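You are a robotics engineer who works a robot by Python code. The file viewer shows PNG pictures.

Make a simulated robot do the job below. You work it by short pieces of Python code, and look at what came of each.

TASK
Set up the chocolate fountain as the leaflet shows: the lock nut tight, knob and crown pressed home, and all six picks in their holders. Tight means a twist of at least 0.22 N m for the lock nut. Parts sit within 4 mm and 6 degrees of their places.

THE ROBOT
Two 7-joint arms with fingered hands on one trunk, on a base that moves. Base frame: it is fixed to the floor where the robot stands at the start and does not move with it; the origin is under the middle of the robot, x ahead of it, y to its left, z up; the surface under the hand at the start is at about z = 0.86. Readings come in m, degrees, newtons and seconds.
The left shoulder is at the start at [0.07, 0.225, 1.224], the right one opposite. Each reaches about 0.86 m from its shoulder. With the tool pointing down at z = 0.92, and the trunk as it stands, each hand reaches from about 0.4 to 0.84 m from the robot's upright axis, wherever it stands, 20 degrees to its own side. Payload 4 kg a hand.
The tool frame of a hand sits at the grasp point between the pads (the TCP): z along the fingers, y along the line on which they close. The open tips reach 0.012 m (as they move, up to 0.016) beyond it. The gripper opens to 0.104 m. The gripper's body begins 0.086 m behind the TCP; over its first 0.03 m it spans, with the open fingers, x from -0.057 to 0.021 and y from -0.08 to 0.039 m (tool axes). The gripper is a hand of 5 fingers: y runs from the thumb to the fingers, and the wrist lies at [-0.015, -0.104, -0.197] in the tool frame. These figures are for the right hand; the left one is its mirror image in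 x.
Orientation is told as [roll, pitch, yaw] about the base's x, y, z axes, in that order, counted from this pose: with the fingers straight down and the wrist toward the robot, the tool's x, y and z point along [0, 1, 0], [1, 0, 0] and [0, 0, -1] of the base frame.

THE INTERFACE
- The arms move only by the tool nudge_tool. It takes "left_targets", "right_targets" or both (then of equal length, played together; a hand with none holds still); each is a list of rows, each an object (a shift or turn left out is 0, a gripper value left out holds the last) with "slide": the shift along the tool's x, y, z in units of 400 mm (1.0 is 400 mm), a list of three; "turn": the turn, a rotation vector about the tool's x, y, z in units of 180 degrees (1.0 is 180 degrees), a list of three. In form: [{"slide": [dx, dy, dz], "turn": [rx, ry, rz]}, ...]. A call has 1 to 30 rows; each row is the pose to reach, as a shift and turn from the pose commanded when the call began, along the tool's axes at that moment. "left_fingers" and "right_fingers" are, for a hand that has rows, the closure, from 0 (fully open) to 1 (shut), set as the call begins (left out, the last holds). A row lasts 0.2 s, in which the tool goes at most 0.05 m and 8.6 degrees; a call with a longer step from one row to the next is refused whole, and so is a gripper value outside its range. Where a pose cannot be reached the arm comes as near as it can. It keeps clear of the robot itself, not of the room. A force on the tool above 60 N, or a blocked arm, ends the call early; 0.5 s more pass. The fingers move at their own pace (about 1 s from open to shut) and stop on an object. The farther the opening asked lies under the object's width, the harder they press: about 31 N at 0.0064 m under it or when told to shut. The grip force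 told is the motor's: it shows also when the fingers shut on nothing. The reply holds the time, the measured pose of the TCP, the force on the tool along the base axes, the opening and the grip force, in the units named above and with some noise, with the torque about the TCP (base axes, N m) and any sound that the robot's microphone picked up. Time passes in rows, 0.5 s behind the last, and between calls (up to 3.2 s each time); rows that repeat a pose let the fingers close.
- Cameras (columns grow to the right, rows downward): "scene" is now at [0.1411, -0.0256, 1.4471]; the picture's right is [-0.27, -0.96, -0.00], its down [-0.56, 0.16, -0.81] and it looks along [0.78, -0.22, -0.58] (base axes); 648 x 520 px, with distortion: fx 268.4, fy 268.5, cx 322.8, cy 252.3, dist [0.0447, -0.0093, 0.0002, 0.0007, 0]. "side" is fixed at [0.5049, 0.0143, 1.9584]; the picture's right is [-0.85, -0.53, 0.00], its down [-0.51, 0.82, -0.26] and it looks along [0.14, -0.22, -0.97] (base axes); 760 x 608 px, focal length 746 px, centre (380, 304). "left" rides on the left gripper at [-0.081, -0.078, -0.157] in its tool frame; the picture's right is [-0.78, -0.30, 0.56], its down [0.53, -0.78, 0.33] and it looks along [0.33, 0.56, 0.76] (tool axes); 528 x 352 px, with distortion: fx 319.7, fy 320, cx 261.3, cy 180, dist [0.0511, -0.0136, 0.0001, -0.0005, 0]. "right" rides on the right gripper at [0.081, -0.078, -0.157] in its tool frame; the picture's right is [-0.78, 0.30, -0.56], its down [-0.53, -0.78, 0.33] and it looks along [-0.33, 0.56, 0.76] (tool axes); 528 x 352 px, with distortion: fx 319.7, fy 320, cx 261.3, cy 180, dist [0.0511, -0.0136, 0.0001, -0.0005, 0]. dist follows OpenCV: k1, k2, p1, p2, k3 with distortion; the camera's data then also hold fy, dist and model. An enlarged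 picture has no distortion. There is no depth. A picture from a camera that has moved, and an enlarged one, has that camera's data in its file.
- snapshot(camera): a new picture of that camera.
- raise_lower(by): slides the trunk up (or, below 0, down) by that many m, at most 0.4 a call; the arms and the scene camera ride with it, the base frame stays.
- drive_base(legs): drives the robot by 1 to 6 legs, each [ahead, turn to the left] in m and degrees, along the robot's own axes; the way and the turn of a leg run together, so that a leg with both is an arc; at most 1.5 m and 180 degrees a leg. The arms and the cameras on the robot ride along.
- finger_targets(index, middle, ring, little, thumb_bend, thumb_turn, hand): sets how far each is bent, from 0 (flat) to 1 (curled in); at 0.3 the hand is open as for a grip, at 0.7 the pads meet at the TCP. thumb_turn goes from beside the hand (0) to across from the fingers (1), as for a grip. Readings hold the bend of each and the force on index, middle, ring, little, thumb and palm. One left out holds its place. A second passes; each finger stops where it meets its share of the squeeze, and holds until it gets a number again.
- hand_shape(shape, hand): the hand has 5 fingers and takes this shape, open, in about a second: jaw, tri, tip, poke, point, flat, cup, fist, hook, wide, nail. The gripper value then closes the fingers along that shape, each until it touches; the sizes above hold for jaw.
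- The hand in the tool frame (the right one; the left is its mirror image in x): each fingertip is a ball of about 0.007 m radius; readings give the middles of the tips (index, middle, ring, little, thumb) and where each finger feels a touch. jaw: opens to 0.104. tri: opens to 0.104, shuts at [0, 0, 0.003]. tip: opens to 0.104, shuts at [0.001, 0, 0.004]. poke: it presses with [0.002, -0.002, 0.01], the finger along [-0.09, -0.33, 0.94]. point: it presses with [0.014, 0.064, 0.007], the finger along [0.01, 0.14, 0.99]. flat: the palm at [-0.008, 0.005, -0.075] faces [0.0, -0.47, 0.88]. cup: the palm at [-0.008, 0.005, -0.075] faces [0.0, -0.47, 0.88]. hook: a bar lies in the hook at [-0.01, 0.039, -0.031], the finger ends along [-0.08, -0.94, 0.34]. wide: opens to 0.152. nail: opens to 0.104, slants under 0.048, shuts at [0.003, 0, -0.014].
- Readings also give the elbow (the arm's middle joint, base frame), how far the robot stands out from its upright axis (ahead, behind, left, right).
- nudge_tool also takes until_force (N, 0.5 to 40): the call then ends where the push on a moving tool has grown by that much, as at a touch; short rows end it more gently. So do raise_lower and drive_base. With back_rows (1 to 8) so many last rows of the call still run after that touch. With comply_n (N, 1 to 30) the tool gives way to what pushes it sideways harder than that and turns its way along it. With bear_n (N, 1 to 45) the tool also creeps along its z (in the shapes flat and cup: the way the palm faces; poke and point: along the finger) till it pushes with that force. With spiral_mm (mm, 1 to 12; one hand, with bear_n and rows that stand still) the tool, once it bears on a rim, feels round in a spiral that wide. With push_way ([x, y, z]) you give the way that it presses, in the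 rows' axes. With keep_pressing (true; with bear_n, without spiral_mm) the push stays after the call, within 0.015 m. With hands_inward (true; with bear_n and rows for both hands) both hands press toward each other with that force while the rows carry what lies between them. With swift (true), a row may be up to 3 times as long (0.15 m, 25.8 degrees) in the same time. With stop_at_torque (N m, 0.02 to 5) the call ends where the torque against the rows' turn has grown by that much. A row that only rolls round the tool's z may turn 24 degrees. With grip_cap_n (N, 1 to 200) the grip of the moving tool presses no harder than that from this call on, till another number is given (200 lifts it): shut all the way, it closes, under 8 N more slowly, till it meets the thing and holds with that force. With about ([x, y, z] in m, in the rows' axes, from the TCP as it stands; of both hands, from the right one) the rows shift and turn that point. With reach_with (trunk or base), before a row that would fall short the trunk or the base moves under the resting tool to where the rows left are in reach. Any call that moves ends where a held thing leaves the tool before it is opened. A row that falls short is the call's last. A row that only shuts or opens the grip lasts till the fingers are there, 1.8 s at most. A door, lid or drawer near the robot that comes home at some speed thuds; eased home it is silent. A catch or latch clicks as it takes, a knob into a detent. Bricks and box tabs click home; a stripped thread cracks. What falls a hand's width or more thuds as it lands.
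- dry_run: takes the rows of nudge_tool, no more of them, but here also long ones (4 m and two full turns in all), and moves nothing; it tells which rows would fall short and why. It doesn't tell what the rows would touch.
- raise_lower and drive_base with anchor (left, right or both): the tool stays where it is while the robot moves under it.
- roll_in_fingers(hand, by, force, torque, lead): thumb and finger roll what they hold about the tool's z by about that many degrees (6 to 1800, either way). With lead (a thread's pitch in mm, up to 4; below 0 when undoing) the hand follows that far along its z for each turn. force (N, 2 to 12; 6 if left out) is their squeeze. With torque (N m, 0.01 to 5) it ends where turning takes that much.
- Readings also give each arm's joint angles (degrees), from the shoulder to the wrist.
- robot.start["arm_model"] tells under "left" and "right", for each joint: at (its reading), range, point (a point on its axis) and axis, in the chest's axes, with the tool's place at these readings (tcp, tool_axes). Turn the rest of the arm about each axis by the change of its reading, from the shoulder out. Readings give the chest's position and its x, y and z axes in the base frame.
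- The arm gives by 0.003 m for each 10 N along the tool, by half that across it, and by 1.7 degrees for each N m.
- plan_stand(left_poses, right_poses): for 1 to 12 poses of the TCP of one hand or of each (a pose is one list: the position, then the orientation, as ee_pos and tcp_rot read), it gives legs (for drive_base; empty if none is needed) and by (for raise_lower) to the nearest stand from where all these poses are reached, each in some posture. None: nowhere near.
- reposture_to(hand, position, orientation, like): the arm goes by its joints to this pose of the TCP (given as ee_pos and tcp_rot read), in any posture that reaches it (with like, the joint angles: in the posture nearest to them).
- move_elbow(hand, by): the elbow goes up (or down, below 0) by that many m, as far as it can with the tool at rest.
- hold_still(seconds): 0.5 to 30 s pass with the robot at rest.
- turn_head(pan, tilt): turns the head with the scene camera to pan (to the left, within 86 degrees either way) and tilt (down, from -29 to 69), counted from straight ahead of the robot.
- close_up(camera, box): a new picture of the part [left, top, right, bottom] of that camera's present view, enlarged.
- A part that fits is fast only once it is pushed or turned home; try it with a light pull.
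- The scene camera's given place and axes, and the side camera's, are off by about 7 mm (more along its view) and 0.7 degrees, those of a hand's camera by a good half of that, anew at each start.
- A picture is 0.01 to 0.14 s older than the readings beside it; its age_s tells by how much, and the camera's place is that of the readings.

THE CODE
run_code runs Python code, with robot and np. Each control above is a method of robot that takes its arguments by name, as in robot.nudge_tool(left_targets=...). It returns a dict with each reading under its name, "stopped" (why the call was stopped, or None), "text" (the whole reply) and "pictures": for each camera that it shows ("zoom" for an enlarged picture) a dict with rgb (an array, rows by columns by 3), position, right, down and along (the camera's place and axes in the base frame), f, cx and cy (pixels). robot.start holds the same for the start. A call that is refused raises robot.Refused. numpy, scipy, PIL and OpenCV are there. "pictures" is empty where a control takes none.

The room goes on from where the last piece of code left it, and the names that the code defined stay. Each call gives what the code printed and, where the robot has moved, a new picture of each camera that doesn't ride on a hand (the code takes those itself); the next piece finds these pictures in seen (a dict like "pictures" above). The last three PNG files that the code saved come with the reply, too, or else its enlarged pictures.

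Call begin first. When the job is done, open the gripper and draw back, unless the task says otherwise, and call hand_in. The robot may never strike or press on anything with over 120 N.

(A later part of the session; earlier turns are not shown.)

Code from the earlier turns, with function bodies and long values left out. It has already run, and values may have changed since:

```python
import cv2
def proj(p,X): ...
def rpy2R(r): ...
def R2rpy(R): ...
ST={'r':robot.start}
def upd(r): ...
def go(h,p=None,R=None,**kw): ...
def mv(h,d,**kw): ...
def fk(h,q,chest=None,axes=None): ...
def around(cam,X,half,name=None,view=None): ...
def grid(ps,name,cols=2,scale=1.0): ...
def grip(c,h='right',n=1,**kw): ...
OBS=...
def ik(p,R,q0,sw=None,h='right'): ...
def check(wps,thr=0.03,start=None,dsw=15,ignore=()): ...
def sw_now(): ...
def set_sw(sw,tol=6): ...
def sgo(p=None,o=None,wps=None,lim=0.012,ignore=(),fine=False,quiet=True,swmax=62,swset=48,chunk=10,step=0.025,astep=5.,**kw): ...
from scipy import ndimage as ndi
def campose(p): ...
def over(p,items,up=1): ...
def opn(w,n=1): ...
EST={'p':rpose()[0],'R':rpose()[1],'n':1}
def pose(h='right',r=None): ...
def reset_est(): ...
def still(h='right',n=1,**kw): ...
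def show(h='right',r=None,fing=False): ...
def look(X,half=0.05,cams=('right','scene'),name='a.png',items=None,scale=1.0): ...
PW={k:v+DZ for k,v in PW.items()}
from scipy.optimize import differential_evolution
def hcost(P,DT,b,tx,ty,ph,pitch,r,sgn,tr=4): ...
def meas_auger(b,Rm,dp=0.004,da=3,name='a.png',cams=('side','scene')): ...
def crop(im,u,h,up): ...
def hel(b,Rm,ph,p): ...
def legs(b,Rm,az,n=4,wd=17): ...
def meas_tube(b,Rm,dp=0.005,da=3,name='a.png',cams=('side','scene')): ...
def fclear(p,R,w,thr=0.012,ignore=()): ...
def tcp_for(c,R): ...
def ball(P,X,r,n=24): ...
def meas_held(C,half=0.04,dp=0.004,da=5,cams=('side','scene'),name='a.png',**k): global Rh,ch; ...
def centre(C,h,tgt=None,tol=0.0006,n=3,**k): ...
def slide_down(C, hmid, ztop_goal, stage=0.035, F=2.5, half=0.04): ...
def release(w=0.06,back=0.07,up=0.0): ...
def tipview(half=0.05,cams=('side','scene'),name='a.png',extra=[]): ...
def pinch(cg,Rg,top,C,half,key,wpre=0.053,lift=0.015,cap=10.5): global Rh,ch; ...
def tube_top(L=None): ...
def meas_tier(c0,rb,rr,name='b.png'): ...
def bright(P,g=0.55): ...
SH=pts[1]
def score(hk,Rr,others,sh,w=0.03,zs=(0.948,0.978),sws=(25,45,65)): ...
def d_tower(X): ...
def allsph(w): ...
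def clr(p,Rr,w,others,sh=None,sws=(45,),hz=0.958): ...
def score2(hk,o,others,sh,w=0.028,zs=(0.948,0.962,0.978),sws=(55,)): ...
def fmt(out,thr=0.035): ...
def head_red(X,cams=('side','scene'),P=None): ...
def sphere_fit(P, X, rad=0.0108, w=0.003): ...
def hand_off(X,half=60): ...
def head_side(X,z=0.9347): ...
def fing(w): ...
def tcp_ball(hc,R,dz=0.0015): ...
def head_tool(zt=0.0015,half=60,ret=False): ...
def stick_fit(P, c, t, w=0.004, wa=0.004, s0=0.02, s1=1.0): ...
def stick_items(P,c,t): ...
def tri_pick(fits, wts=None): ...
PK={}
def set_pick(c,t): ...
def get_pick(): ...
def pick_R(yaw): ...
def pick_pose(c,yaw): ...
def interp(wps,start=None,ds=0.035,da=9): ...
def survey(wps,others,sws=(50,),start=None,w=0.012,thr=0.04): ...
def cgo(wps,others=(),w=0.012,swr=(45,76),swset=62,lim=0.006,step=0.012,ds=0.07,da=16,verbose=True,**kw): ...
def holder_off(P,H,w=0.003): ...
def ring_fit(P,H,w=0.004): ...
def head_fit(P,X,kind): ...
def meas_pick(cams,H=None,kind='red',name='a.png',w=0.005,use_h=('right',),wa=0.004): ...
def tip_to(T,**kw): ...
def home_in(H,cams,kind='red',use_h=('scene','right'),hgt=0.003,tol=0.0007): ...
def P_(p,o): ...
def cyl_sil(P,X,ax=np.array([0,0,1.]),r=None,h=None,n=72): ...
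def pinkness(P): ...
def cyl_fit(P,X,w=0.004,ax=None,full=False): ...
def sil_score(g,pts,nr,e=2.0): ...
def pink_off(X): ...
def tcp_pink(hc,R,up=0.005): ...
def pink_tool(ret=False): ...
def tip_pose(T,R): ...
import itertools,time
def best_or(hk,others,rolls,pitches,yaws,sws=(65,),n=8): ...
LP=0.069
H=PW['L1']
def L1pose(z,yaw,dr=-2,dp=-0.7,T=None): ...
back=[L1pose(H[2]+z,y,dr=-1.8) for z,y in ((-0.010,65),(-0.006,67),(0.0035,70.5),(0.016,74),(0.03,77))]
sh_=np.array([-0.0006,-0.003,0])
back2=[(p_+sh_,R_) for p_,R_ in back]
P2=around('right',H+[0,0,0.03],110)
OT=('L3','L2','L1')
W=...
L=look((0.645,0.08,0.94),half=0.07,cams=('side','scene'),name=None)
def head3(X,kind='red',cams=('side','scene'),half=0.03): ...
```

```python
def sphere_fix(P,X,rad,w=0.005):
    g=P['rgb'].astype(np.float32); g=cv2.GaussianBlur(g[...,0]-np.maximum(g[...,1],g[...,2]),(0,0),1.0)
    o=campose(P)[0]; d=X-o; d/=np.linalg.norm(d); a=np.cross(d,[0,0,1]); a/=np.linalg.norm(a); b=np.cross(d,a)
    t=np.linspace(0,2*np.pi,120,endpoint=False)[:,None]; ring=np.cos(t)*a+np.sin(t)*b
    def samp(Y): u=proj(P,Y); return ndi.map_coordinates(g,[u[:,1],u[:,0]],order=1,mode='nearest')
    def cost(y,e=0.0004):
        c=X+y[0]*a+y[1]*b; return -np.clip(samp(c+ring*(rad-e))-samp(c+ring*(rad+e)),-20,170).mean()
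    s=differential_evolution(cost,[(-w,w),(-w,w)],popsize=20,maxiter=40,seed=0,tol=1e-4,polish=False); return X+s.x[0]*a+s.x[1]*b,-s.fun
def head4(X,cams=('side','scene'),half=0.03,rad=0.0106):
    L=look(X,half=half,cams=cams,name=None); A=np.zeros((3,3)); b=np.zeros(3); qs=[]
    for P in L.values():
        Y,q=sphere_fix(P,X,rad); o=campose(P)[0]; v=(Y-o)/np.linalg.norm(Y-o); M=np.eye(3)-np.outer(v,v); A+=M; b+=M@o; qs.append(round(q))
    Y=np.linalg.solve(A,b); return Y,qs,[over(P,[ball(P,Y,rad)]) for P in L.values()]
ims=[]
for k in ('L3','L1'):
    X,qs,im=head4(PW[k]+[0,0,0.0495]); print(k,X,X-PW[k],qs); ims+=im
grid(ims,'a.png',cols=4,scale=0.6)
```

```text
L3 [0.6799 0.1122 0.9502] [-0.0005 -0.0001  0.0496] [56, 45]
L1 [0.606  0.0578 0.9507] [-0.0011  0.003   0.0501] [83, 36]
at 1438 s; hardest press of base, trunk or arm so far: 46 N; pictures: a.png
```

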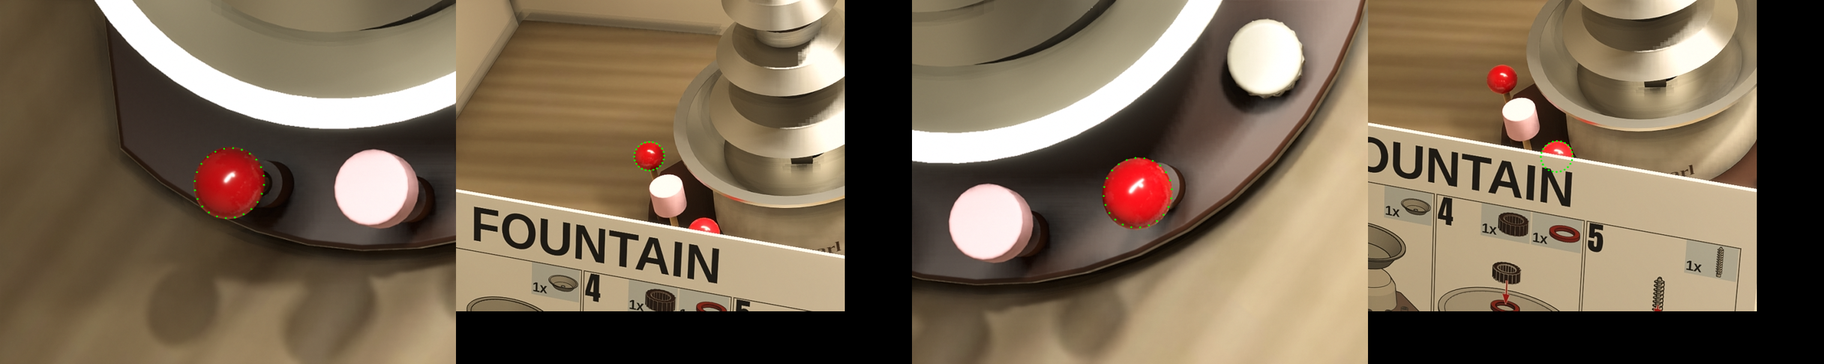

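```python
AM=robot.start['arm_model']['right']; 
try: print([j['range'] for j in AM['joints']])
except Exception as e: print(AM)
t0=time.time()
res=best_or('R1',('L1',),range(-40,41,8),range(-32,33,8),range(-90,141,10),sws=(35,55,70),n=30)
print(time.time()-t0)
```

```text
{'at': [-20.27, 45.71, 53.35, 126.11, 65.25, -93.89, -1.77], 'range': [[-66.0, 170.0], [-23.0, 147.0], [-147.0, 147.0], [2.0, 144.0], [-164.0, 164.0], [-115.0, 115.0], [-172.0, 172.0]], 'point': [[0.0698, -0.1549, 0.0001], [0.0698, -0.2249, 0.0001], [0.0459, -0.2957, -0.0647], [0.0052, -0.4723, -0.2094], [0.0852, -0.4935, -0.1512], [0.2445, -0.5, -0.0132], [0.2776, -0.5, -0.0571]], 'axis': [[0.0, -1.0, 0.0001], [-0.9381, 0.0, 0.3463], [-0.2418, -0.7159, -0.655], [-0.6048, -0.4167, 0.6787], [0.7555, -0.0307, 0.6544], [-0.0245, -0.9995, -0.0186], [0.6019, 0.0001, -0.7986]], 'slides': [False, False, False, False, False, False, False], 'tcp': [0.3489, -0.485, -0.2104], 'tool_axes': [[-0.0002, 1.0, 0.0], [1.0, 0.0002, 0.0001], [0.0001, 0.0, -1.0]]}
0.0157 (-40, 0, 130) {'tow': (0.0098, 'ttip/bowl')}
0.0156 (-32, 0, 130) {'tow': (0.0098, 'ttip/bowl')}
0.0155 (-24, 0, 130) {'tow': (0.0097, 'ttip/bowl')}
0.0154 (-16, 0, 130) {'tow': (0.0096, 'ttip/bowl')}
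0.0152 (-40, -8, 130) {'tow': (0.0095, 'ttip/bowl')}
0.0151 (-32, -8, 130) {'tow': (0.0095, 'ttip/bowl')}
0.0151 (-24, -8, 130) {'tow': (0.0094, 'ttip/bowl')}
0.015 (-8, 0, 130) {'tow': (0.0094, 'rPIP/bowl')}
0.0149 (-16, -8, 130) {'tow': (0.0093, 'mtip/bowl')}
0.0148 (-40, 32, 130) {'plate': (0.0257, 'itip'), 'tow': (0.0092, 'ttip/bowl')}
0.0147 (-32, 32, 130) {'plate': (0.0265, 'itip'), 'tow': (0.0092, 'ttip/bowl')}
0.0147 (-8, -8, 130) {'tow': (0.0147, 'kn3/t2')}
0.0146 (-40, 8, 130) {'tow': (0.0091, 'ttip/bowl')}
0.0146 (-24, 32, 130) {'plate': (0.0274, 'itip'), 'tow': (0.0091, 'ttip/bowl')}
0.0145 (-32, 8, 130) {'tow': (0.0091, 'ttip/bowl')}
0.0145 (-40, -32, 130) {'tow': (0.0091, 'ttip/bowl')}
0.0145 (0, 0, -70) {'tow': (0.0091, 'tIP/bowl'), 'arm': (0.0219, 'sw70')}
0.0144 (-40, -16, 130) {'tow': (0.009, 'ttip/bowl')}
0.0144 (-24, 8, 130) {'tow': (0.009, 'ttip/bowl')}
0.0144 (-40, 24, 130) {'plate': (0.0278, 'itip'), 'tow': (0.009, 'ttip/bowl')}
0.0144 (-40, -24, 130) {'tow': (0.009, 'ttip/bowl')}
0.0143 (-32, -16, 130) {'tow': (0.009, 'ttip/bowl')}
0.0143 (-40, 16, 130) {'tow': (0.009, 'ttip/bowl')}
0.0143 (-16, 8, 130) {'tow': (0.0089, 'ttip/bowl')}
0.0143 (-32, 24, 130) {'plate': (0.0286, 'itip'), 'tow': (0.0089, 'ttip/bowl')}
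0.0143 (-32, -32, 130) {'tow': (0.0089, 'mtip/bowl')}
0.0143 (-32, -24, 130) {'tow': (0.0089, 'ttip/bowl')}
0.0142 (-24, -16, 130) {'tow': (0.0089, 'ttip/bowl')}
0.0142 (-32, 16, 130) {'tow': (0.0089, 'ttip/bowl')}
0.0142 (-24, 24, 130) {'plate': (0.0296, 'itip'), 'tow': (0.0089, 'ttip/bowl')}
10.405990839004517
at 1438 s; hardest press of base, trunk or arm so far: 46 N; pictures: none, as the robot has not moved
```

```python
for o in [(-20,2,120),(-20,2,125),(-20,2,130),(-13,-15,125),(-26,-1,118),(-20,2,135)]:
    s,out=score2('R1',o,('L1',),SH,0.027,(0.949,0.962,0.978,1.0),(50,)); print(o,round(s,4),fmt(out,0.06))
H=PW['R1']; o=(-20,2)
W=[P_((0.65,-0.36,1.03),(*o,5)),P_((0.63,-0.25,1.06),(*o,50)),P_((0.61,-0.14,1.06),(*o,95)),P_((0.60,-0.07,1.04),(*o,125)),P_((0.607,-0.0524,0.99),(*o,126)),P_((0.607,-0.0524,0.95),(*o,126))]
for sw in (45,60): survey(W,('L1',),sws=(sw,),w=0.016); print()
```

```text
(-20, 2, 120) 0.0103 {'plate': (0.0373, 'itip'), 'tow': (0.0064, 'mtip/bowl')}
(-20, 2, 125) 0.0132 {'plate': (0.0373, 'itip'), 'tow': (0.0083, 'mtip/bowl')}
(-20, 2, 130) 0.0151 {'plate': (0.0373, 'itip'), 'tow': (0.0094, 'ttip/bowl')}
(-13, -15, 125) 0.0114 {'plate': (0.036, 'ttip'), 'tow': (0.0071, 'mtip/bowl'), 'reach': (0.0532, '')}
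(-26, -1, 118) 0.0088 {'plate': (0.0376, 'itip'), 'tow': (0.0055, 'mtip/bowl')}
(-20, 2, 135) 0.0123 {'plate': (0.0373, 'itip'), 'tow': (0.0077, 'ttip/bowl')}
Traceback (most recent call last):
  File "code186", line 21, in survey
    q,e=ik(p,R,q,sw=sws[0]); print(p.round(3),R2rpy(R).round(0),q.round(0),fmt(clr(p,R,w,others,SH,sws),thr))
        ~~^^^^^^^^^^^^^^^^^
  File "code23", line 7, in ik
    s=least_squares(f,np.clip(q0,RNG[:,0]+1,RNG[:,1]-1),bounds=(RNG[:,0],RNG[:,1])); return s.x,np.linalg.norm(s.fun[:6])
  File "code23", line 5, in f
    pp,RR,pts,_=fk(h,q); e=np.r_[(pp-p)*10,Rot.from_matrix(RR@R.T).as_rotvec()*2]
                ~~^^^^^
  File "code8", line 53, in fk
    m=AM[h]; T=np.eye(4); pts=[]; ax=[]
      ~~^^^
KeyError: 'right'
at 1438 s; hardest press of base, trunk or arm so far: 46 N; pictures: none, as the robot has not moved
```

```python
AM=robot.start['arm_model']
print(fk('right',ST['r']['right_joint angles'])[0],pose()[0])
W=[P_((0.65,-0.36,1.03),(*o,5)),P_((0.63,-0.25,1.06),(*o,50)),P_((0.61,-0.14,1.06),(*o,95)),P_((0.60,-0.07,1.04),(*o,127)),P_((0.607,-0.0524,0.99),(*o,128)),P_((0.607,-0.0524,0.95),(*o,128))]
for sw in (45,65): survey(W,('L1',),sws=(sw,),w=0.016); print()
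```

```text
[ 0.6293 -0.3008  1.0601] [ 0.63   -0.3001  1.0602]
[ 0.637 -0.32   1.05 ] [-7.  1. 12.] [  1.  46.  17. 111.  30. -87.  21.] {}
[ 0.643 -0.34   1.04 ] [-13.   2.   8.] [  2.  45.  14. 110.  22. -89.  21.] {}
[ 0.65 -0.36  1.03] [-20.   2.   5.] [  3.  45.  11. 107.  14. -91.  20.] {}
[ 0.647 -0.342  1.035] [-20.   2.  13.] [  3.  45.  11. 110.  17. -89.  15.] {}
[ 0.643 -0.323  1.04 ] [-20.   2.  20.] [  3.  45.  11. 111.  20. -87.  10.] {}
[ 0.64  -0.305  1.045] [-20.   2.  28.] [  3.  45.  11. 113.  24. -85.   5.] {}
[ 0.637 -0.287  1.05 ] [-20.   2.  35.] [  4.  45.  11. 113.  28. -84.  -1.] {}
[ 0.633 -0.268  1.055] [-20.   2.  42.] [  4.  45.  10. 114.  32. -82.  -6.] {}
[ 0.63 -0.25  1.06] [-20.   2.  50.] [  6.  46.   9. 114.  37. -81. -12.] {}
[ 0.627 -0.232  1.06 ] [-20.   2.  58.] [  7.  46.   7. 113.  41. -80. -18.] {}
[ 0.623 -0.213  1.06 ] [-20.   2.  65.] [  9.  46.   6. 112.  45. -79. -25.] {}
[ 0.62  -0.195  1.06 ] [-20.   2.  73.] [ 11.  46.   4. 110.  50. -78. -31.] {}
[ 0.617 -0.177  1.06 ] [-20.   2.  80.] [ 14.  46.   1. 109.  54. -78. -38.] {}
[ 0.613 -0.158  1.06 ] [-20.   2.  88.] [ 17.  45.  -2. 106.  59. -78. -44.] {}
[ 0.61 -0.14  1.06] [-20.   2.  95.] [ 20.  45.  -5. 104.  63. -78. -51.] {}
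[ 0.607 -0.123  1.055] [-20.   2. 103.] [ 23.  44.  -8. 100.  67. -79. -59.] {}
[ 0.605 -0.105  1.05 ] [-20.   2. 111.] [ 27.  43. -12.  96.  71. -80. -67.] {}
[ 0.602 -0.088  1.045] [-20.   2. 119.] [ 31.  42. -16.  92.  75. -82. -74.] {}
[ 0.6  -0.07  1.04] [-20.   2. 127.] [ 35.  40. -20.  87.  78. -84. -82.] {}
[ 0.603 -0.061  1.015] [-20.   2. 128.] [ 35.  38. -21.  83.  77. -82. -85.] {}
[ 0.607 -0.052  0.99 ] [-20.   2. 128.] [ 35.  37. -23.  79.  76. -79. -89.] {'tow': (0.0148, 'mtip/bowl')}
[ 0.607 -0.052  0.97 ] [-20.   2. 128.] [ 34.  36. -23.  77.  76. -78. -91.] {'tow': (0.0059, 'mtip/bowl')}
[ 0.607 -0.052  0.95 ] [-20.   2. 128.] [ 33.  35. -23.  75.  75. -76. -93.] {'plate': (0.0353, 'itip'), 'tow': (0.0126, 'mDIP/bowl')}

[ 0.637 -0.32   1.05 ] [-7.  1. 12.] [ -6.  62.  10. 111.  38. -77.  35.] {}
[ 0.643 -0.34   1.04 ] [-13.   2.   8.] [ -3.  61.   6. 110.  32. -82.  36.] {}
[ 0.65 -0.36  1.03] [-20.   2.   5.] [  0.  60.   1. 107.  25. -85.  36.] {}
[ 0.647 -0.342  1.035] [-20.   2.  13.] [ -0.  60.   2. 110.  27. -83.  31.] {}
[ 0.643 -0.323  1.04 ] [-20.   2.  20.] [ -0.  61.   2. 111.  29. -80.  25.] {}
[ 0.64  -0.305  1.045] [-20.   2.  28.] [  0.  61.   2. 113.  32. -77.  20.] {}
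[ 0.637 -0.287  1.05 ] [-20.   2.  35.] [  1.  61.   1. 113.  36. -75.  14.] {}
[ 0.633 -0.268  1.055] [-20.   2.  42.] [  2.  62.  -0. 114.  39. -72.   8.] {}
[ 0.63 -0.25  1.06] [-20.   2.  50.] [  4.  62.  -1. 114.  44. -70.   1.] {}
[ 0.627 -0.232  1.06 ] [-20.   2.  58.] [  6.  62.  -4. 113.  48. -68.  -6.] {}
[ 0.623 -0.213  1.06 ] [-20.   2.  65.] [  9.  62.  -6. 112.  52. -66. -13.] {}
[ 0.62  -0.195  1.06 ] [-20.   2.  73.] [ 13.  62. -10. 110.  57. -64. -21.] {}
[ 0.617 -0.177  1.06 ] [-20.   2.  80.] [ 17.  61. -14. 109.  62. -63. -28.] {}
[ 0.613 -0.158  1.06 ] [-20.   2.  88.] [ 21.  61. -18. 106.  68. -63. -36.] {}
[ 0.61 -0.14  1.06] [-20.   2.  95.] [ 26.  60. -23. 104.  73. -63. -45.] {}
[ 0.607 -0.123  1.055] [-20.   2. 103.] [ 31.  58. -27. 100.  78. -64. -54.] {}
[ 0.605 -0.105  1.05 ] [-20.   2. 111.] [ 35.  57. -32.  96.  83. -65. -63.] {}
[ 0.602 -0.088  1.045] [-20.   2. 119.] [ 40.  54. -37.  92.  88. -67. -72.] {}
[ 0.6  -0.07  1.04] [-20.   2. 127.] [ 45.  52. -41.  87.  92. -70. -81.] {}
[ 0.603 -0.061  1.015] [-20.   2. 128.] [ 44.  49. -43.  83.  91. -68. -84.] {}
[ 0.607 -0.052  0.99 ] [-20.   2. 128.] [ 44.  47. -45.  79.  91. -66. -87.] {'tow': (0.0148, 'mtip/bowl')}
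[ 0.607 -0.052  0.97 ] [-20.   2. 128.] [ 43.  46. -45.  77.  91. -65. -89.] {'tow': (0.0059, 'mtip/bowl')}
[ 0.607 -0.052  0.95 ] [-20.   2. 128.] [ 42.  45. -45.  75.  90. -64. -91.] {'plate': (0.0353, 'itip'), 'tow': (0.0126, 'mDIP/bowl')}
at 1438 s; hardest press of base, trunk or arm so far: 46 N; pictures: none, as the robot has not moved
```

```python
Rg=rpy2R((-20,2,-7.6)); hc=PW['r4'].copy()
set_sw(45); opn(0.037)
pg=tcp_ball(hc,Rg)
print(check([(pg+[0,0,0.05],Rg),(pg,Rg)]))
sgo(wps=[((0.70,-0.44,1.03),Rg),(pg+[0,0,0.04],Rg)]); show()
d,_=hand_off(hc); EST['p']=EST['p']-0.6*(d-[0.001,0,0]); EST['n']=8
go('right',pg+[0,0,0.02],Rg,step=0.006,quiet=True); d,_=hand_off(hc); EST['p']=EST['p']-0.4*(d-[0.001,0,0])
r=go('right',pg,Rg,step=0.004,until_force=2); show(fing=True)
P,h=head_tool(ret=True)
L=tipview(0.04,cams=('right','scene','side'),extra=[])
```

```text
{'leaf': (0.019, 'fore'), 'p4': (0.025, 'ringf')}
t=1445.3 p=[0.743, -0.5263, 0.9757] est=[ 0.7428 -0.5265  0.9759] rot=[-20.1, 2.1, -7.8] F=[-0.2, 0.3, -1.0] T=[0.02, -0.01, 0.01] w=0.0378 g=0.1
   head seen at [0.0009 0.0006 0.    ] perp [ 0.001   0.0005 -0.0001] 0.0105 70.0
   head seen at [0.0008 0.0003 0.    ] perp [0.0008 0.0003 0.    ] 0.0104 70.0
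t=1448.2 p=[0.7425, -0.5264, 0.9361] est=[ 0.7427 -0.5265  0.936 ] rot=[-20.1, 1.9, -7.8] F=[0.0, 0.9, -0.6] T=[-0.02, 0.01, 0.04] w=0.0378 g=0.1
t=1448.2 p=[0.7425, -0.5264, 0.9361] est=[ 0.7427 -0.5265  0.936 ] rot=[-20.1, 1.9, -7.8] F=[0.0, 0.9, -0.6] T=[-0.02, 0.01, 0.04] w=0.0378 g=0.1
   ff [0.1, 0.0, 0.0, 0.0, 0.0, 0.0] tips [[0.0087, 0.026, 0.0033], [-0.0094, 0.0258, 0.0047], [0.0004, -0.0259, 0.0031]]
   head in tool: perp [-0.0002  0.0017  0.001 ] on x=0 [0.     0.0015 0.0007] r 0.0104 70
at 1448 s; hardest press of base, trunk or arm so far: 46 N; pictures: scene, side, a.png
```

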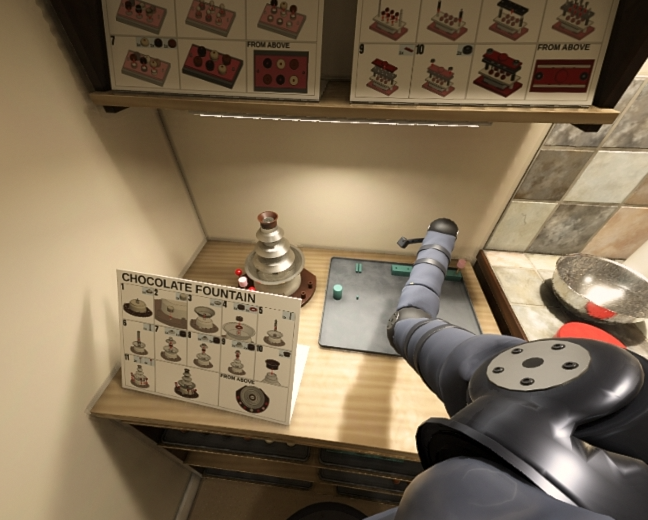

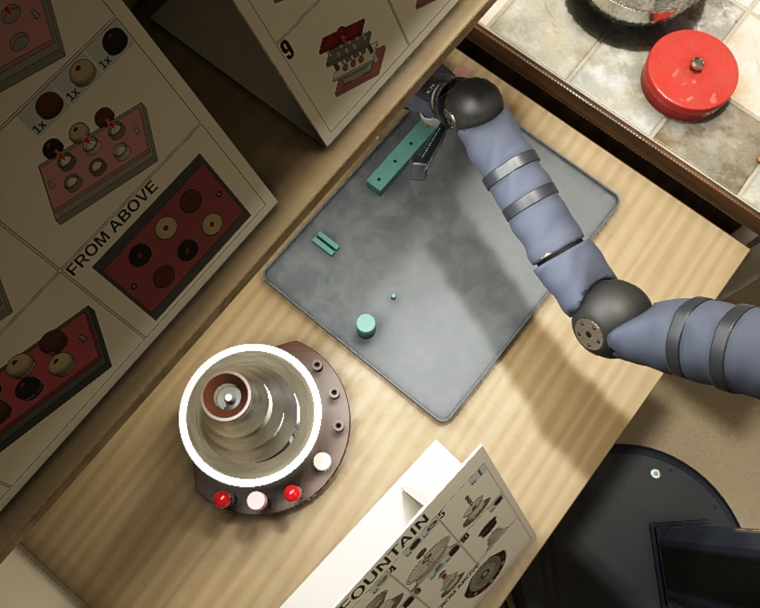

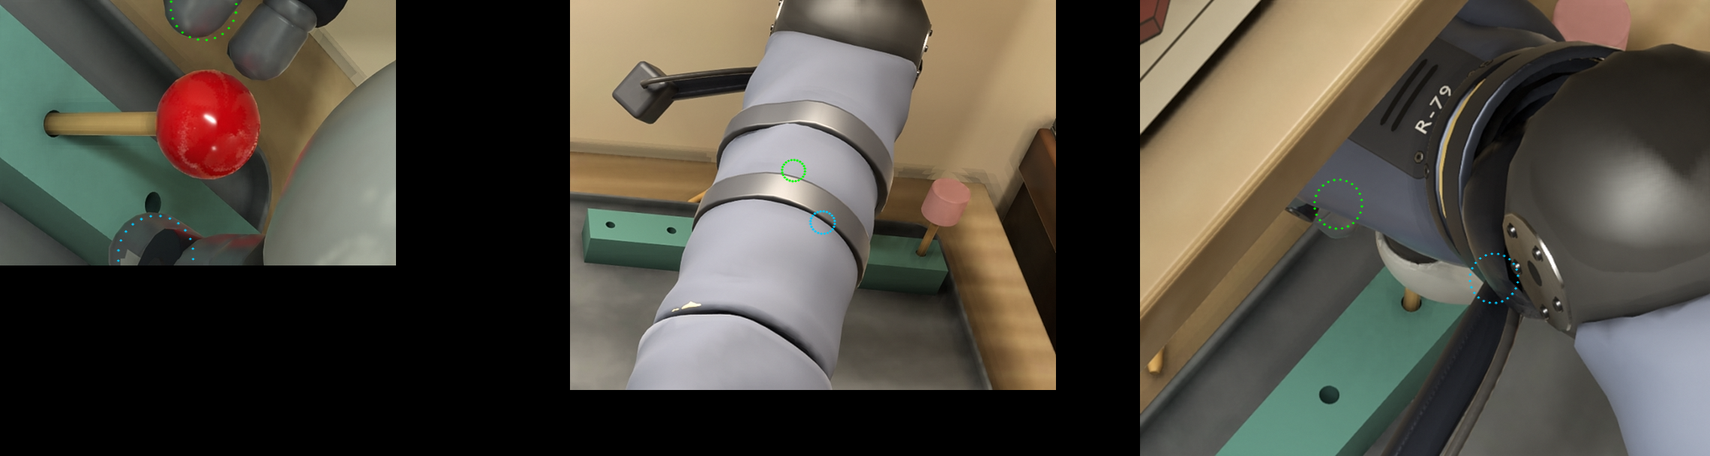

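```python
print(sw_now(), ST['r']['right_elbow'], ST['r']['right_joint angles'])
go('right',pg+[0,0,0.035],Rg,step=0.008,quiet=True)
r=upd(robot.move_elbow(hand='right',by=0.015)); print(sw_now(), r['right_elbow'])
```

```text
-22.569387987175638 [0.3776, -0.318, 1.1041] [34.8, 20.2, 60.2, 64.8, -24.5, -59.3, -27.1]
-31.401586368752547 [0.3967, -0.2937, 1.1209]
at 1450 s; hardest press of base, trunk or arm so far: 46 N; pictures: scene, side
```

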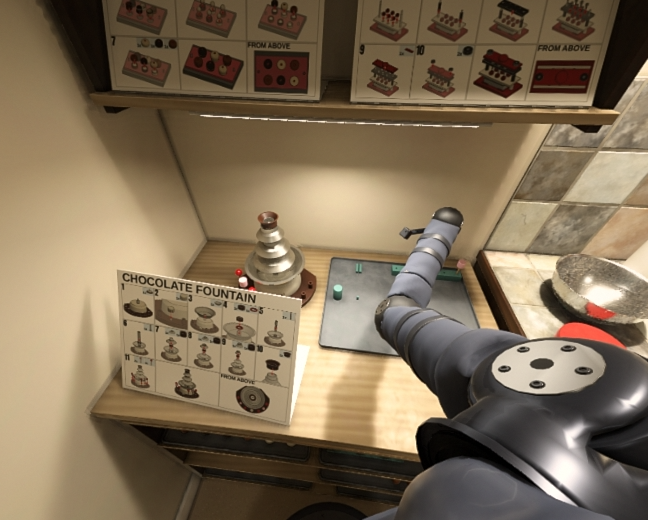

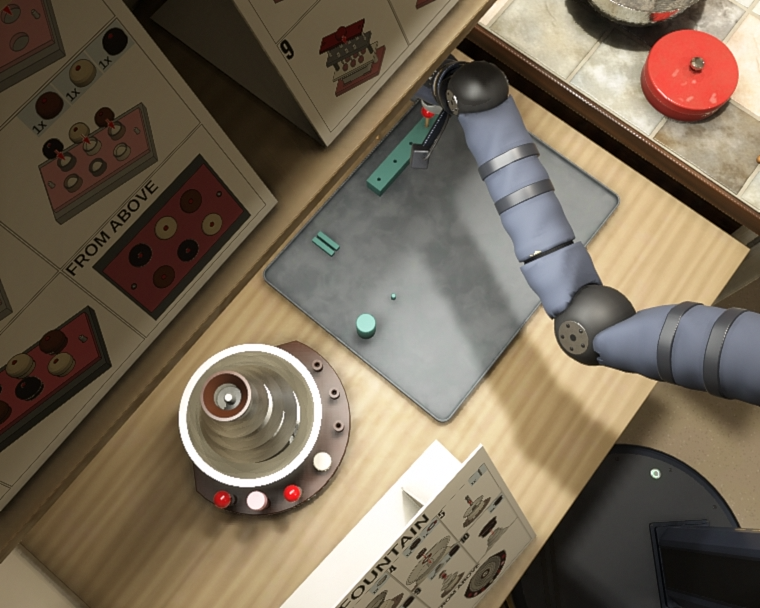

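```python
r=upd(robot.move_elbow(hand='right',by=-0.05)); print(sw_now(), r['right_elbow'])
go('right',pg+[-0.01,0,0.07],Rg,step=0.012,quiet=True); print(sw_now())
for i in range(3):
    p,R=pose(); o_=R2rpy(R)
    if sw_now()>8: break
    go('right',p+[-0.015,0.02,0.005],rpy2R(o_+[7,0,3]),step=0.012,quiet=True); print(pose()[0],sw_now())
if sw_now()>5: set_sw(65); print(sw_now())
show()
```

```text
-20.305817579146535 [0.3812, -0.3223, 1.1048]
-20.40645113344416
[ 0.7177 -0.5064  1.0109] -22.72542249938056
[ 0.7029 -0.4863  1.0157] -25.204214922273056
[ 0.688  -0.4664  1.0205] -27.537571692000675
t=1455.6 p=[0.689, -0.4671, 1.0191] est=[ 0.688  -0.4664  1.0205] rot=[0.8, 1.8, 1.4] F=[-0.3, -0.4, 0.4] T=[0.0, -0.04, 0.01] w=0.0378 g=0.1
at 1456 s; hardest press of base, trunk or arm so far: 46 N; pictures: scene, side
```

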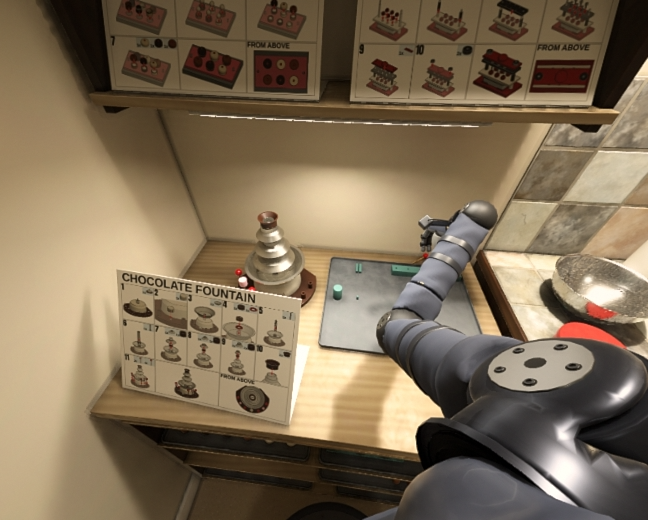

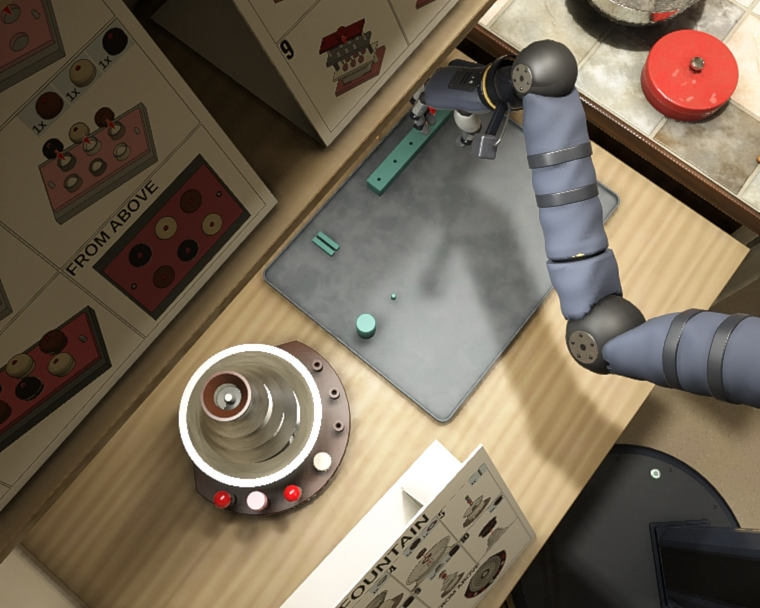

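```python
go('right',(0.64,-0.48,1.09),rpy2R((0,0,0)),step=0.015,quiet=True); print(sw_now(),ST['r']['right_elbow'])
q0=np.array(ST['r']['right_joint angles']); p,R=pose(); q=q0
for s in range(-20,46,5): q,e=ik(p,R,q,sw=s)
print(q0,q.round(1),e)
for a in np.linspace(0,1,7):
    pp,RR,pts,_=fk('right',q0+(q-q0)*a); print(pp.round(3),R2rpy(RR).round(0),pts[3].round(3),pts[5].round(3))
```

```text
-27.295135316174754 [0.3791, -0.2987, 1.1026]
[  36.9   17.3   66.3  104.4   -5.6 -103.6  -40.3] [-17.   49.4  48.4 104.1  44.1 -83.4  13.7] 1.822059370590418e-08
[ 0.639 -0.48   1.089] [ 0. -0.  0.] [ 0.379 -0.299  1.101] [ 0.534 -0.495  1.286]
[ 0.643 -0.509  1.098] [-3. -3. -3.] [ 0.358 -0.348  1.085] [ 0.528 -0.509  1.289]
[ 0.648 -0.525  1.108] [-4. -6. -4.] [ 0.335 -0.396  1.08 ] [ 0.525 -0.517  1.294]
[ 0.652 -0.528  1.115] [-5. -7. -4.] [ 0.313 -0.442  1.084] [ 0.524 -0.518  1.298]
[ 0.653 -0.519  1.115] [-4. -7. -2.] [ 0.293 -0.485  1.097] [ 0.527 -0.514  1.299]
[ 0.65  -0.502  1.107] [-3. -4. -1.] [ 0.277 -0.522  1.118] [ 0.531 -0.506  1.296]
[ 0.64 -0.48  1.09] [ 0. -0.  0.] [ 0.265 -0.554  1.146] [ 0.535 -0.495  1.287]
at 1458 s; hardest press of base, trunk or arm so far: 46 N; pictures: scene, side
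```

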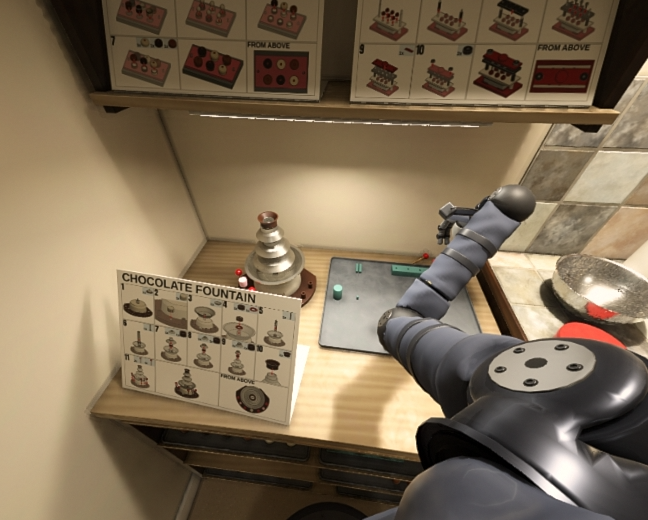

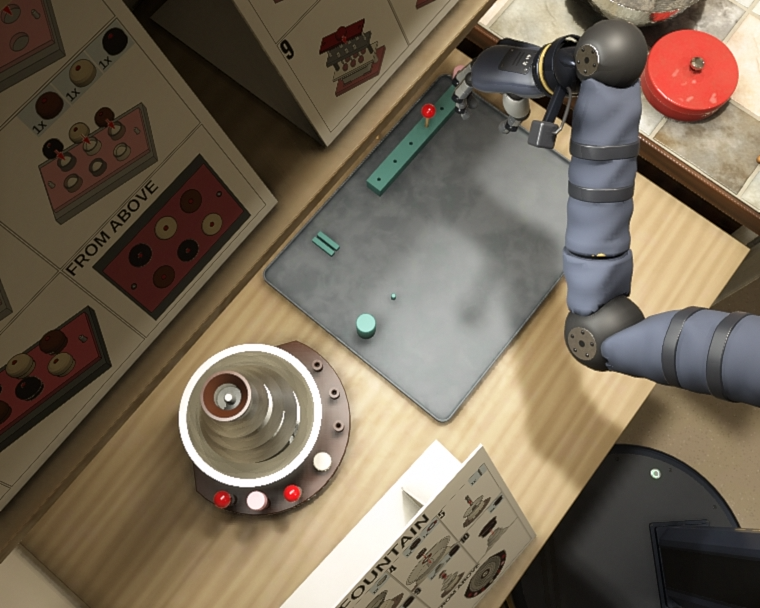

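```python
r=upd(robot.reposture_to(hand='right',position=[float(x) for x in p],orientation=[0.,0.,0.],like=[float(x) for x in q])); reset_est(); show(); print(sw_now())
for pp,oo in [((0.68,-0.50,1.05),(-7,1,-3)),((0.72,-0.52,1.01),(-14,2,-6)),(pg+[0,0,0.04],(-20,2,-7.6))]:
    if 5<sw_now()<35: set_sw(50)
    sgo(pp,oo); print(pose()[0],sw_now())
if 5<sw_now()<35: set_sw(50)
print(sw_now())
```

```text
t=1460.0 p=[0.6405, -0.48, 1.0899] est=[ 0.6405 -0.48    1.0899] rot=[-0.1, -0.1, 0.0] F=[-0.6, -1.1, -0.2] T=[0.0, 0.02, -0.01] w=0.0378 g=0.1
43.86132799082591
[ 0.6792 -0.4993  1.0509] 49.1736666568127
[ 0.7205 -0.52    1.0099] 53.11073496280356
[ 0.7427 -0.5265  0.9757] 53.351575388066486
53.351575388066486
at 1464 s; hardest press of base, trunk or arm so far: 46 N; pictures: scene, side
```

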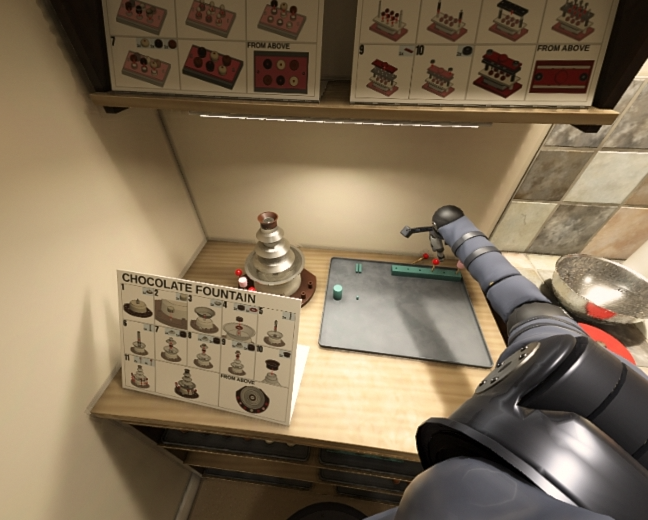

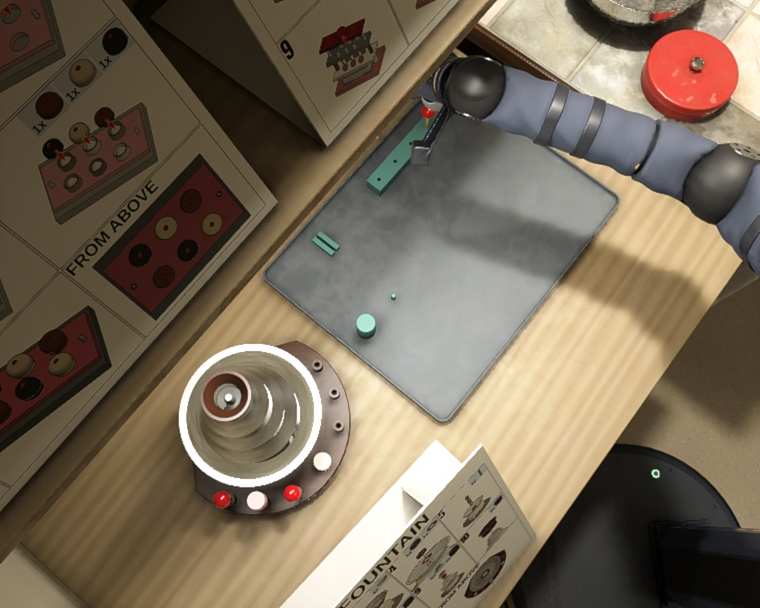

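```python
def down_on(hc,Rg,pg):
    d,_=hand_off(hc); EST['p']=EST['p']-0.6*(d-[0.001,0,0]); EST['n']=8
    go('right',pg+[0,0,0.02],Rg,step=0.006,quiet=True); d,_=hand_off(hc); EST['p']=EST['p']-0.4*(d-[0.001,0,0])
    r=go('right',pg,Rg,step=0.004,until_force=2,quiet=True); show(fing=True)
    return head_tool(ret=True)
P,h=down_on(hc,Rg,pg)
if np.linalg.norm(h-[0,0.001,0.0015])<0.0016:
    opn(0.028); grip(1.0,n=4,grip_cap_n=2.5); show(fing=True)
    P1,h1=head_tool(ret=True)
    mv('right',[0,0,0.006],step=0.002,quiet=True); still(n=15); show(fing=True)
    P2,h2=head_tool(ret=True)
    grid([over(P,[]),over(P1,[]),over(P2,[])],'a.png',cols=3)
```

```text
head seen at [ 0.0008 -0.0012  0.    ] perp [ 0.0005 -0.0006  0.0007] 0.0106 70.0
   head seen at [0.0013 0.0001 0.    ] perp [0.0013 0.0003 0.0002] 0.0106 70.0
t=1466.8 p=[0.7432, -0.5272, 0.9346] est=[ 0.7428 -0.5266  0.9358] rot=[-20.3, 2.0, -7.5] F=[0.8, 0.1, -0.7] T=[0.03, 0.01, -0.01] w=0.0378 g=0.1
   ff [0.1, 0.1, 0.0, 0.0, 0.1, 0.0] tips [[0.0087, 0.026, 0.0033], [-0.0094, 0.0258, 0.0047], [0.0004, -0.0259, 0.0031]]
   head in tool: perp [-0.0001  0.0017  0.0011] on x=0 [0.     0.0016 0.0008] r 0.0105 70
t=1469.3 p=[0.7428, -0.5273, 0.9343] est=[ 0.7428 -0.5266  0.9358] rot=[-20.3, 2.0, -7.5] F=[0.4, -0.4, 0.1] T=[-0.02, 0.04, -0.01] w=0.0128 g=2.7
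   ff [1.6, 2.2, 0.0, 0.0, 3.6, 0.1] tips [[0.0091, 0.0141, 0.0039], [-0.009, 0.0131, 0.004], [0.0009, -0.0164, 0.0029]]
   >> right_mean force: [0.05, 0.04, 0.25] | right_touch: [[0.0059, 0.0088, 0.0034], [-0.005, 0.0077, 0.0028], -, -, [0.0002, -0.0101, 0.0033]]
   head in tool: perp [0.0012 0.0011 0.002 ] on x=0 [0.     0.0023 0.0044] r 0.0106 63
t=1473.5 p=[0.7415, -0.5279, 0.9421] est=[ 0.7426 -0.5268  0.9418] rot=[-20.3, 2.0, -7.5] F=[-0.7, 0.0, -0.1] T=[-0.06, 0.03, 0.01] w=0.0129 g=2.8
   ff [1.7, 2.4, 0.0, 0.1, 3.5, 0.0] tips [[0.0091, 0.0141, 0.0039], [-0.009, 0.0131, 0.004], [0.0009, -0.0164, 0.0029]]
   >> right_mean force: [-0.11, 0.1, -0.01] | right_touch: [[0.0061, 0.0089, 0.0026], [-0.0042, 0.0092, 0.0034], -, -, [-0.0002, -0.0103, 0.0017]]
   head in tool: perp [0.001  0.0013 0.0019] on x=0 [0.     0.0023 0.0039] r 0.0107 63
at 1474 s; hardest press of base, trunk or arm so far: 46 N; pictures: scene, side, a.png
```

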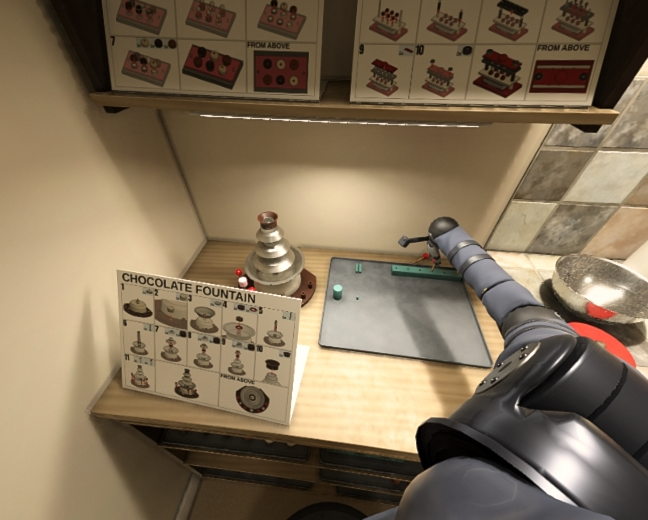

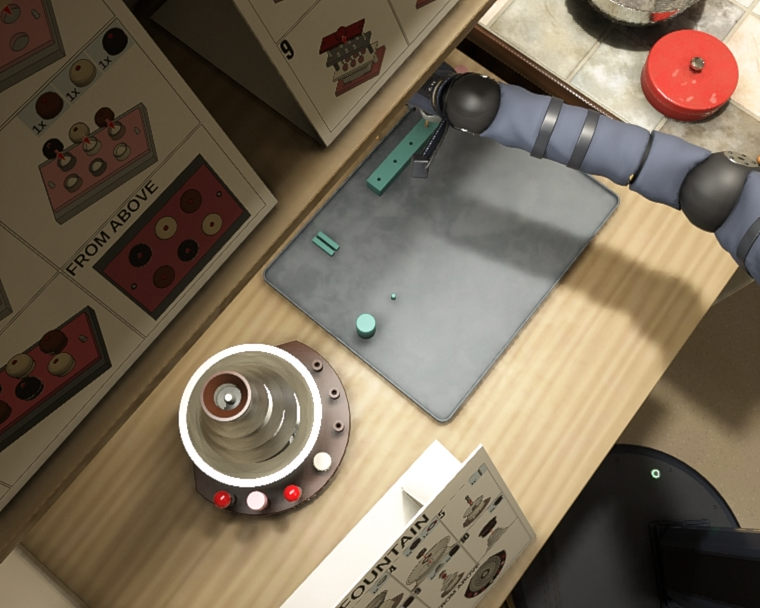

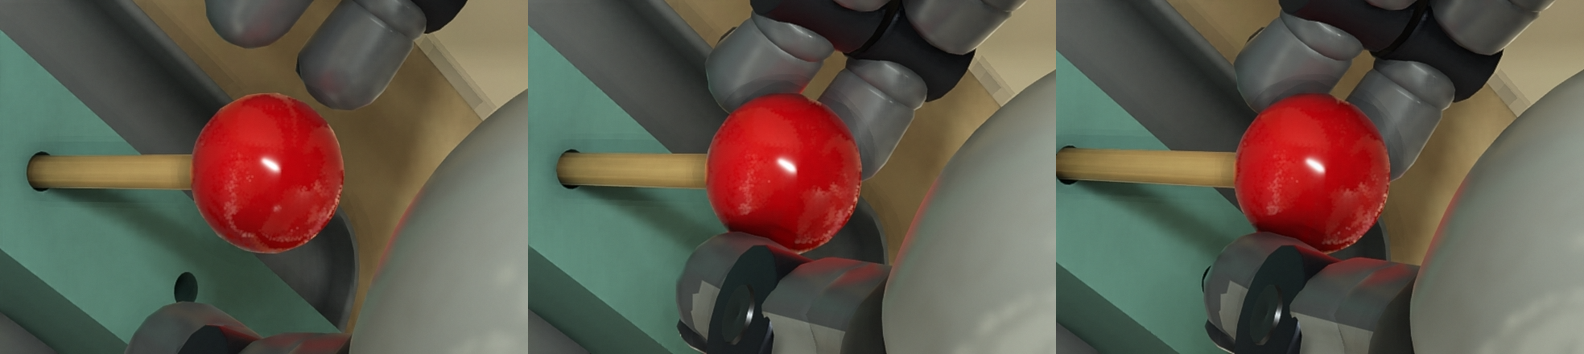

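```python
upd(robot.hold_still(seconds=8)); show(fing=True); head_tool()
mv('right',[0,0,0.012],step=0.003,quiet=True); head_tool()
mv('right',[0,0,0.014],step=0.003,quiet=True); h=head_tool(); show(fing=True)
p,R=pose(); c=p+R@h; set_pick(c,c-[0,0,LP]); PK.pop('bias',None); PK['held']=True; OBS.pop('p4')
c,t=meas_pick(('right','scene','side'),None,'red'); print(PK)
```

```text
t=1481.5 p=[0.7415, -0.5278, 0.942] est=[ 0.7426 -0.5268  0.9418] rot=[-20.3, 2.0, -7.5] F=[-0.5, 0.2, -0.7] T=[-0.02, 0.02, -0.02] w=0.0129 g=2.3
   ff [1.8, 2.3, 0.1, 0.0, 3.5, 0.0] tips [[0.0091, 0.0141, 0.0039], [-0.009, 0.0131, 0.004], [0.0009, -0.0164, 0.0029]]
   >> right_mean force: [-0.11, -0.04, -0.01] | right_touch: [[0.0061, 0.0086, 0.0029], [-0.0052, 0.0092, 0.0029], -, -, [0.0005, -0.0098, 0.002]]
   head in tool: perp [0.001  0.0012 0.0019] on x=0 [0.     0.0023 0.004 ] r 0.0107 63
   head in tool: perp [0.001  0.0011 0.002 ] on x=0 [0.     0.0021 0.004 ] r 0.0106 63
   head in tool: perp [-0.0051  0.0001 -0.0007] on x=0 [ 0.     -0.0046 -0.01  ] r 0.0114 8
t=1484.9 p=[0.7415, -0.5277, 0.9668] est=[ 0.7425 -0.5269  0.9677] rot=[-20.2, 2.1, -7.6] F=[0.1, -0.3, 0.1] T=[0.03, 0.02, -0.01] w=0.0 g=2.8
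   ff [0.7, 0.6, 0.0, 0.0, 0.8, 0.0] tips [[0.0098, 0.0041, 0.0051], [-0.0096, 0.0043, 0.0042], [-0.0003, -0.0078, 0.0032]]
   >> right_touch: [[0.0034, 0.0027, 0.0053], [-0.0035, 0.0044, -0.0012], -, -, [0.0, -0.0017, 0.0018]]
   right q=53 dtip=[-0.0015 -0.0039  0.0025]
   scene q=39 dtip=[ 0.0013 -0.003   0.003 ]
   side q=45 dtip=[-0.0018 -0.0046  0.002 ]
   pick head [ 0.7416 -0.5256  0.9755] tip [ 0.7393 -0.5325  0.9079] tilt [1.9 5.7] res 1.77 len 0.068 
{'c': array([-0.0016, -0.0014, -0.0077]), 't': array([ 0.015 , -0.0003,  0.0583]), 'held': True}
at 1485 s; hardest press of base, trunk or arm so far: 46 N; pictures: scene, side, a.png
```

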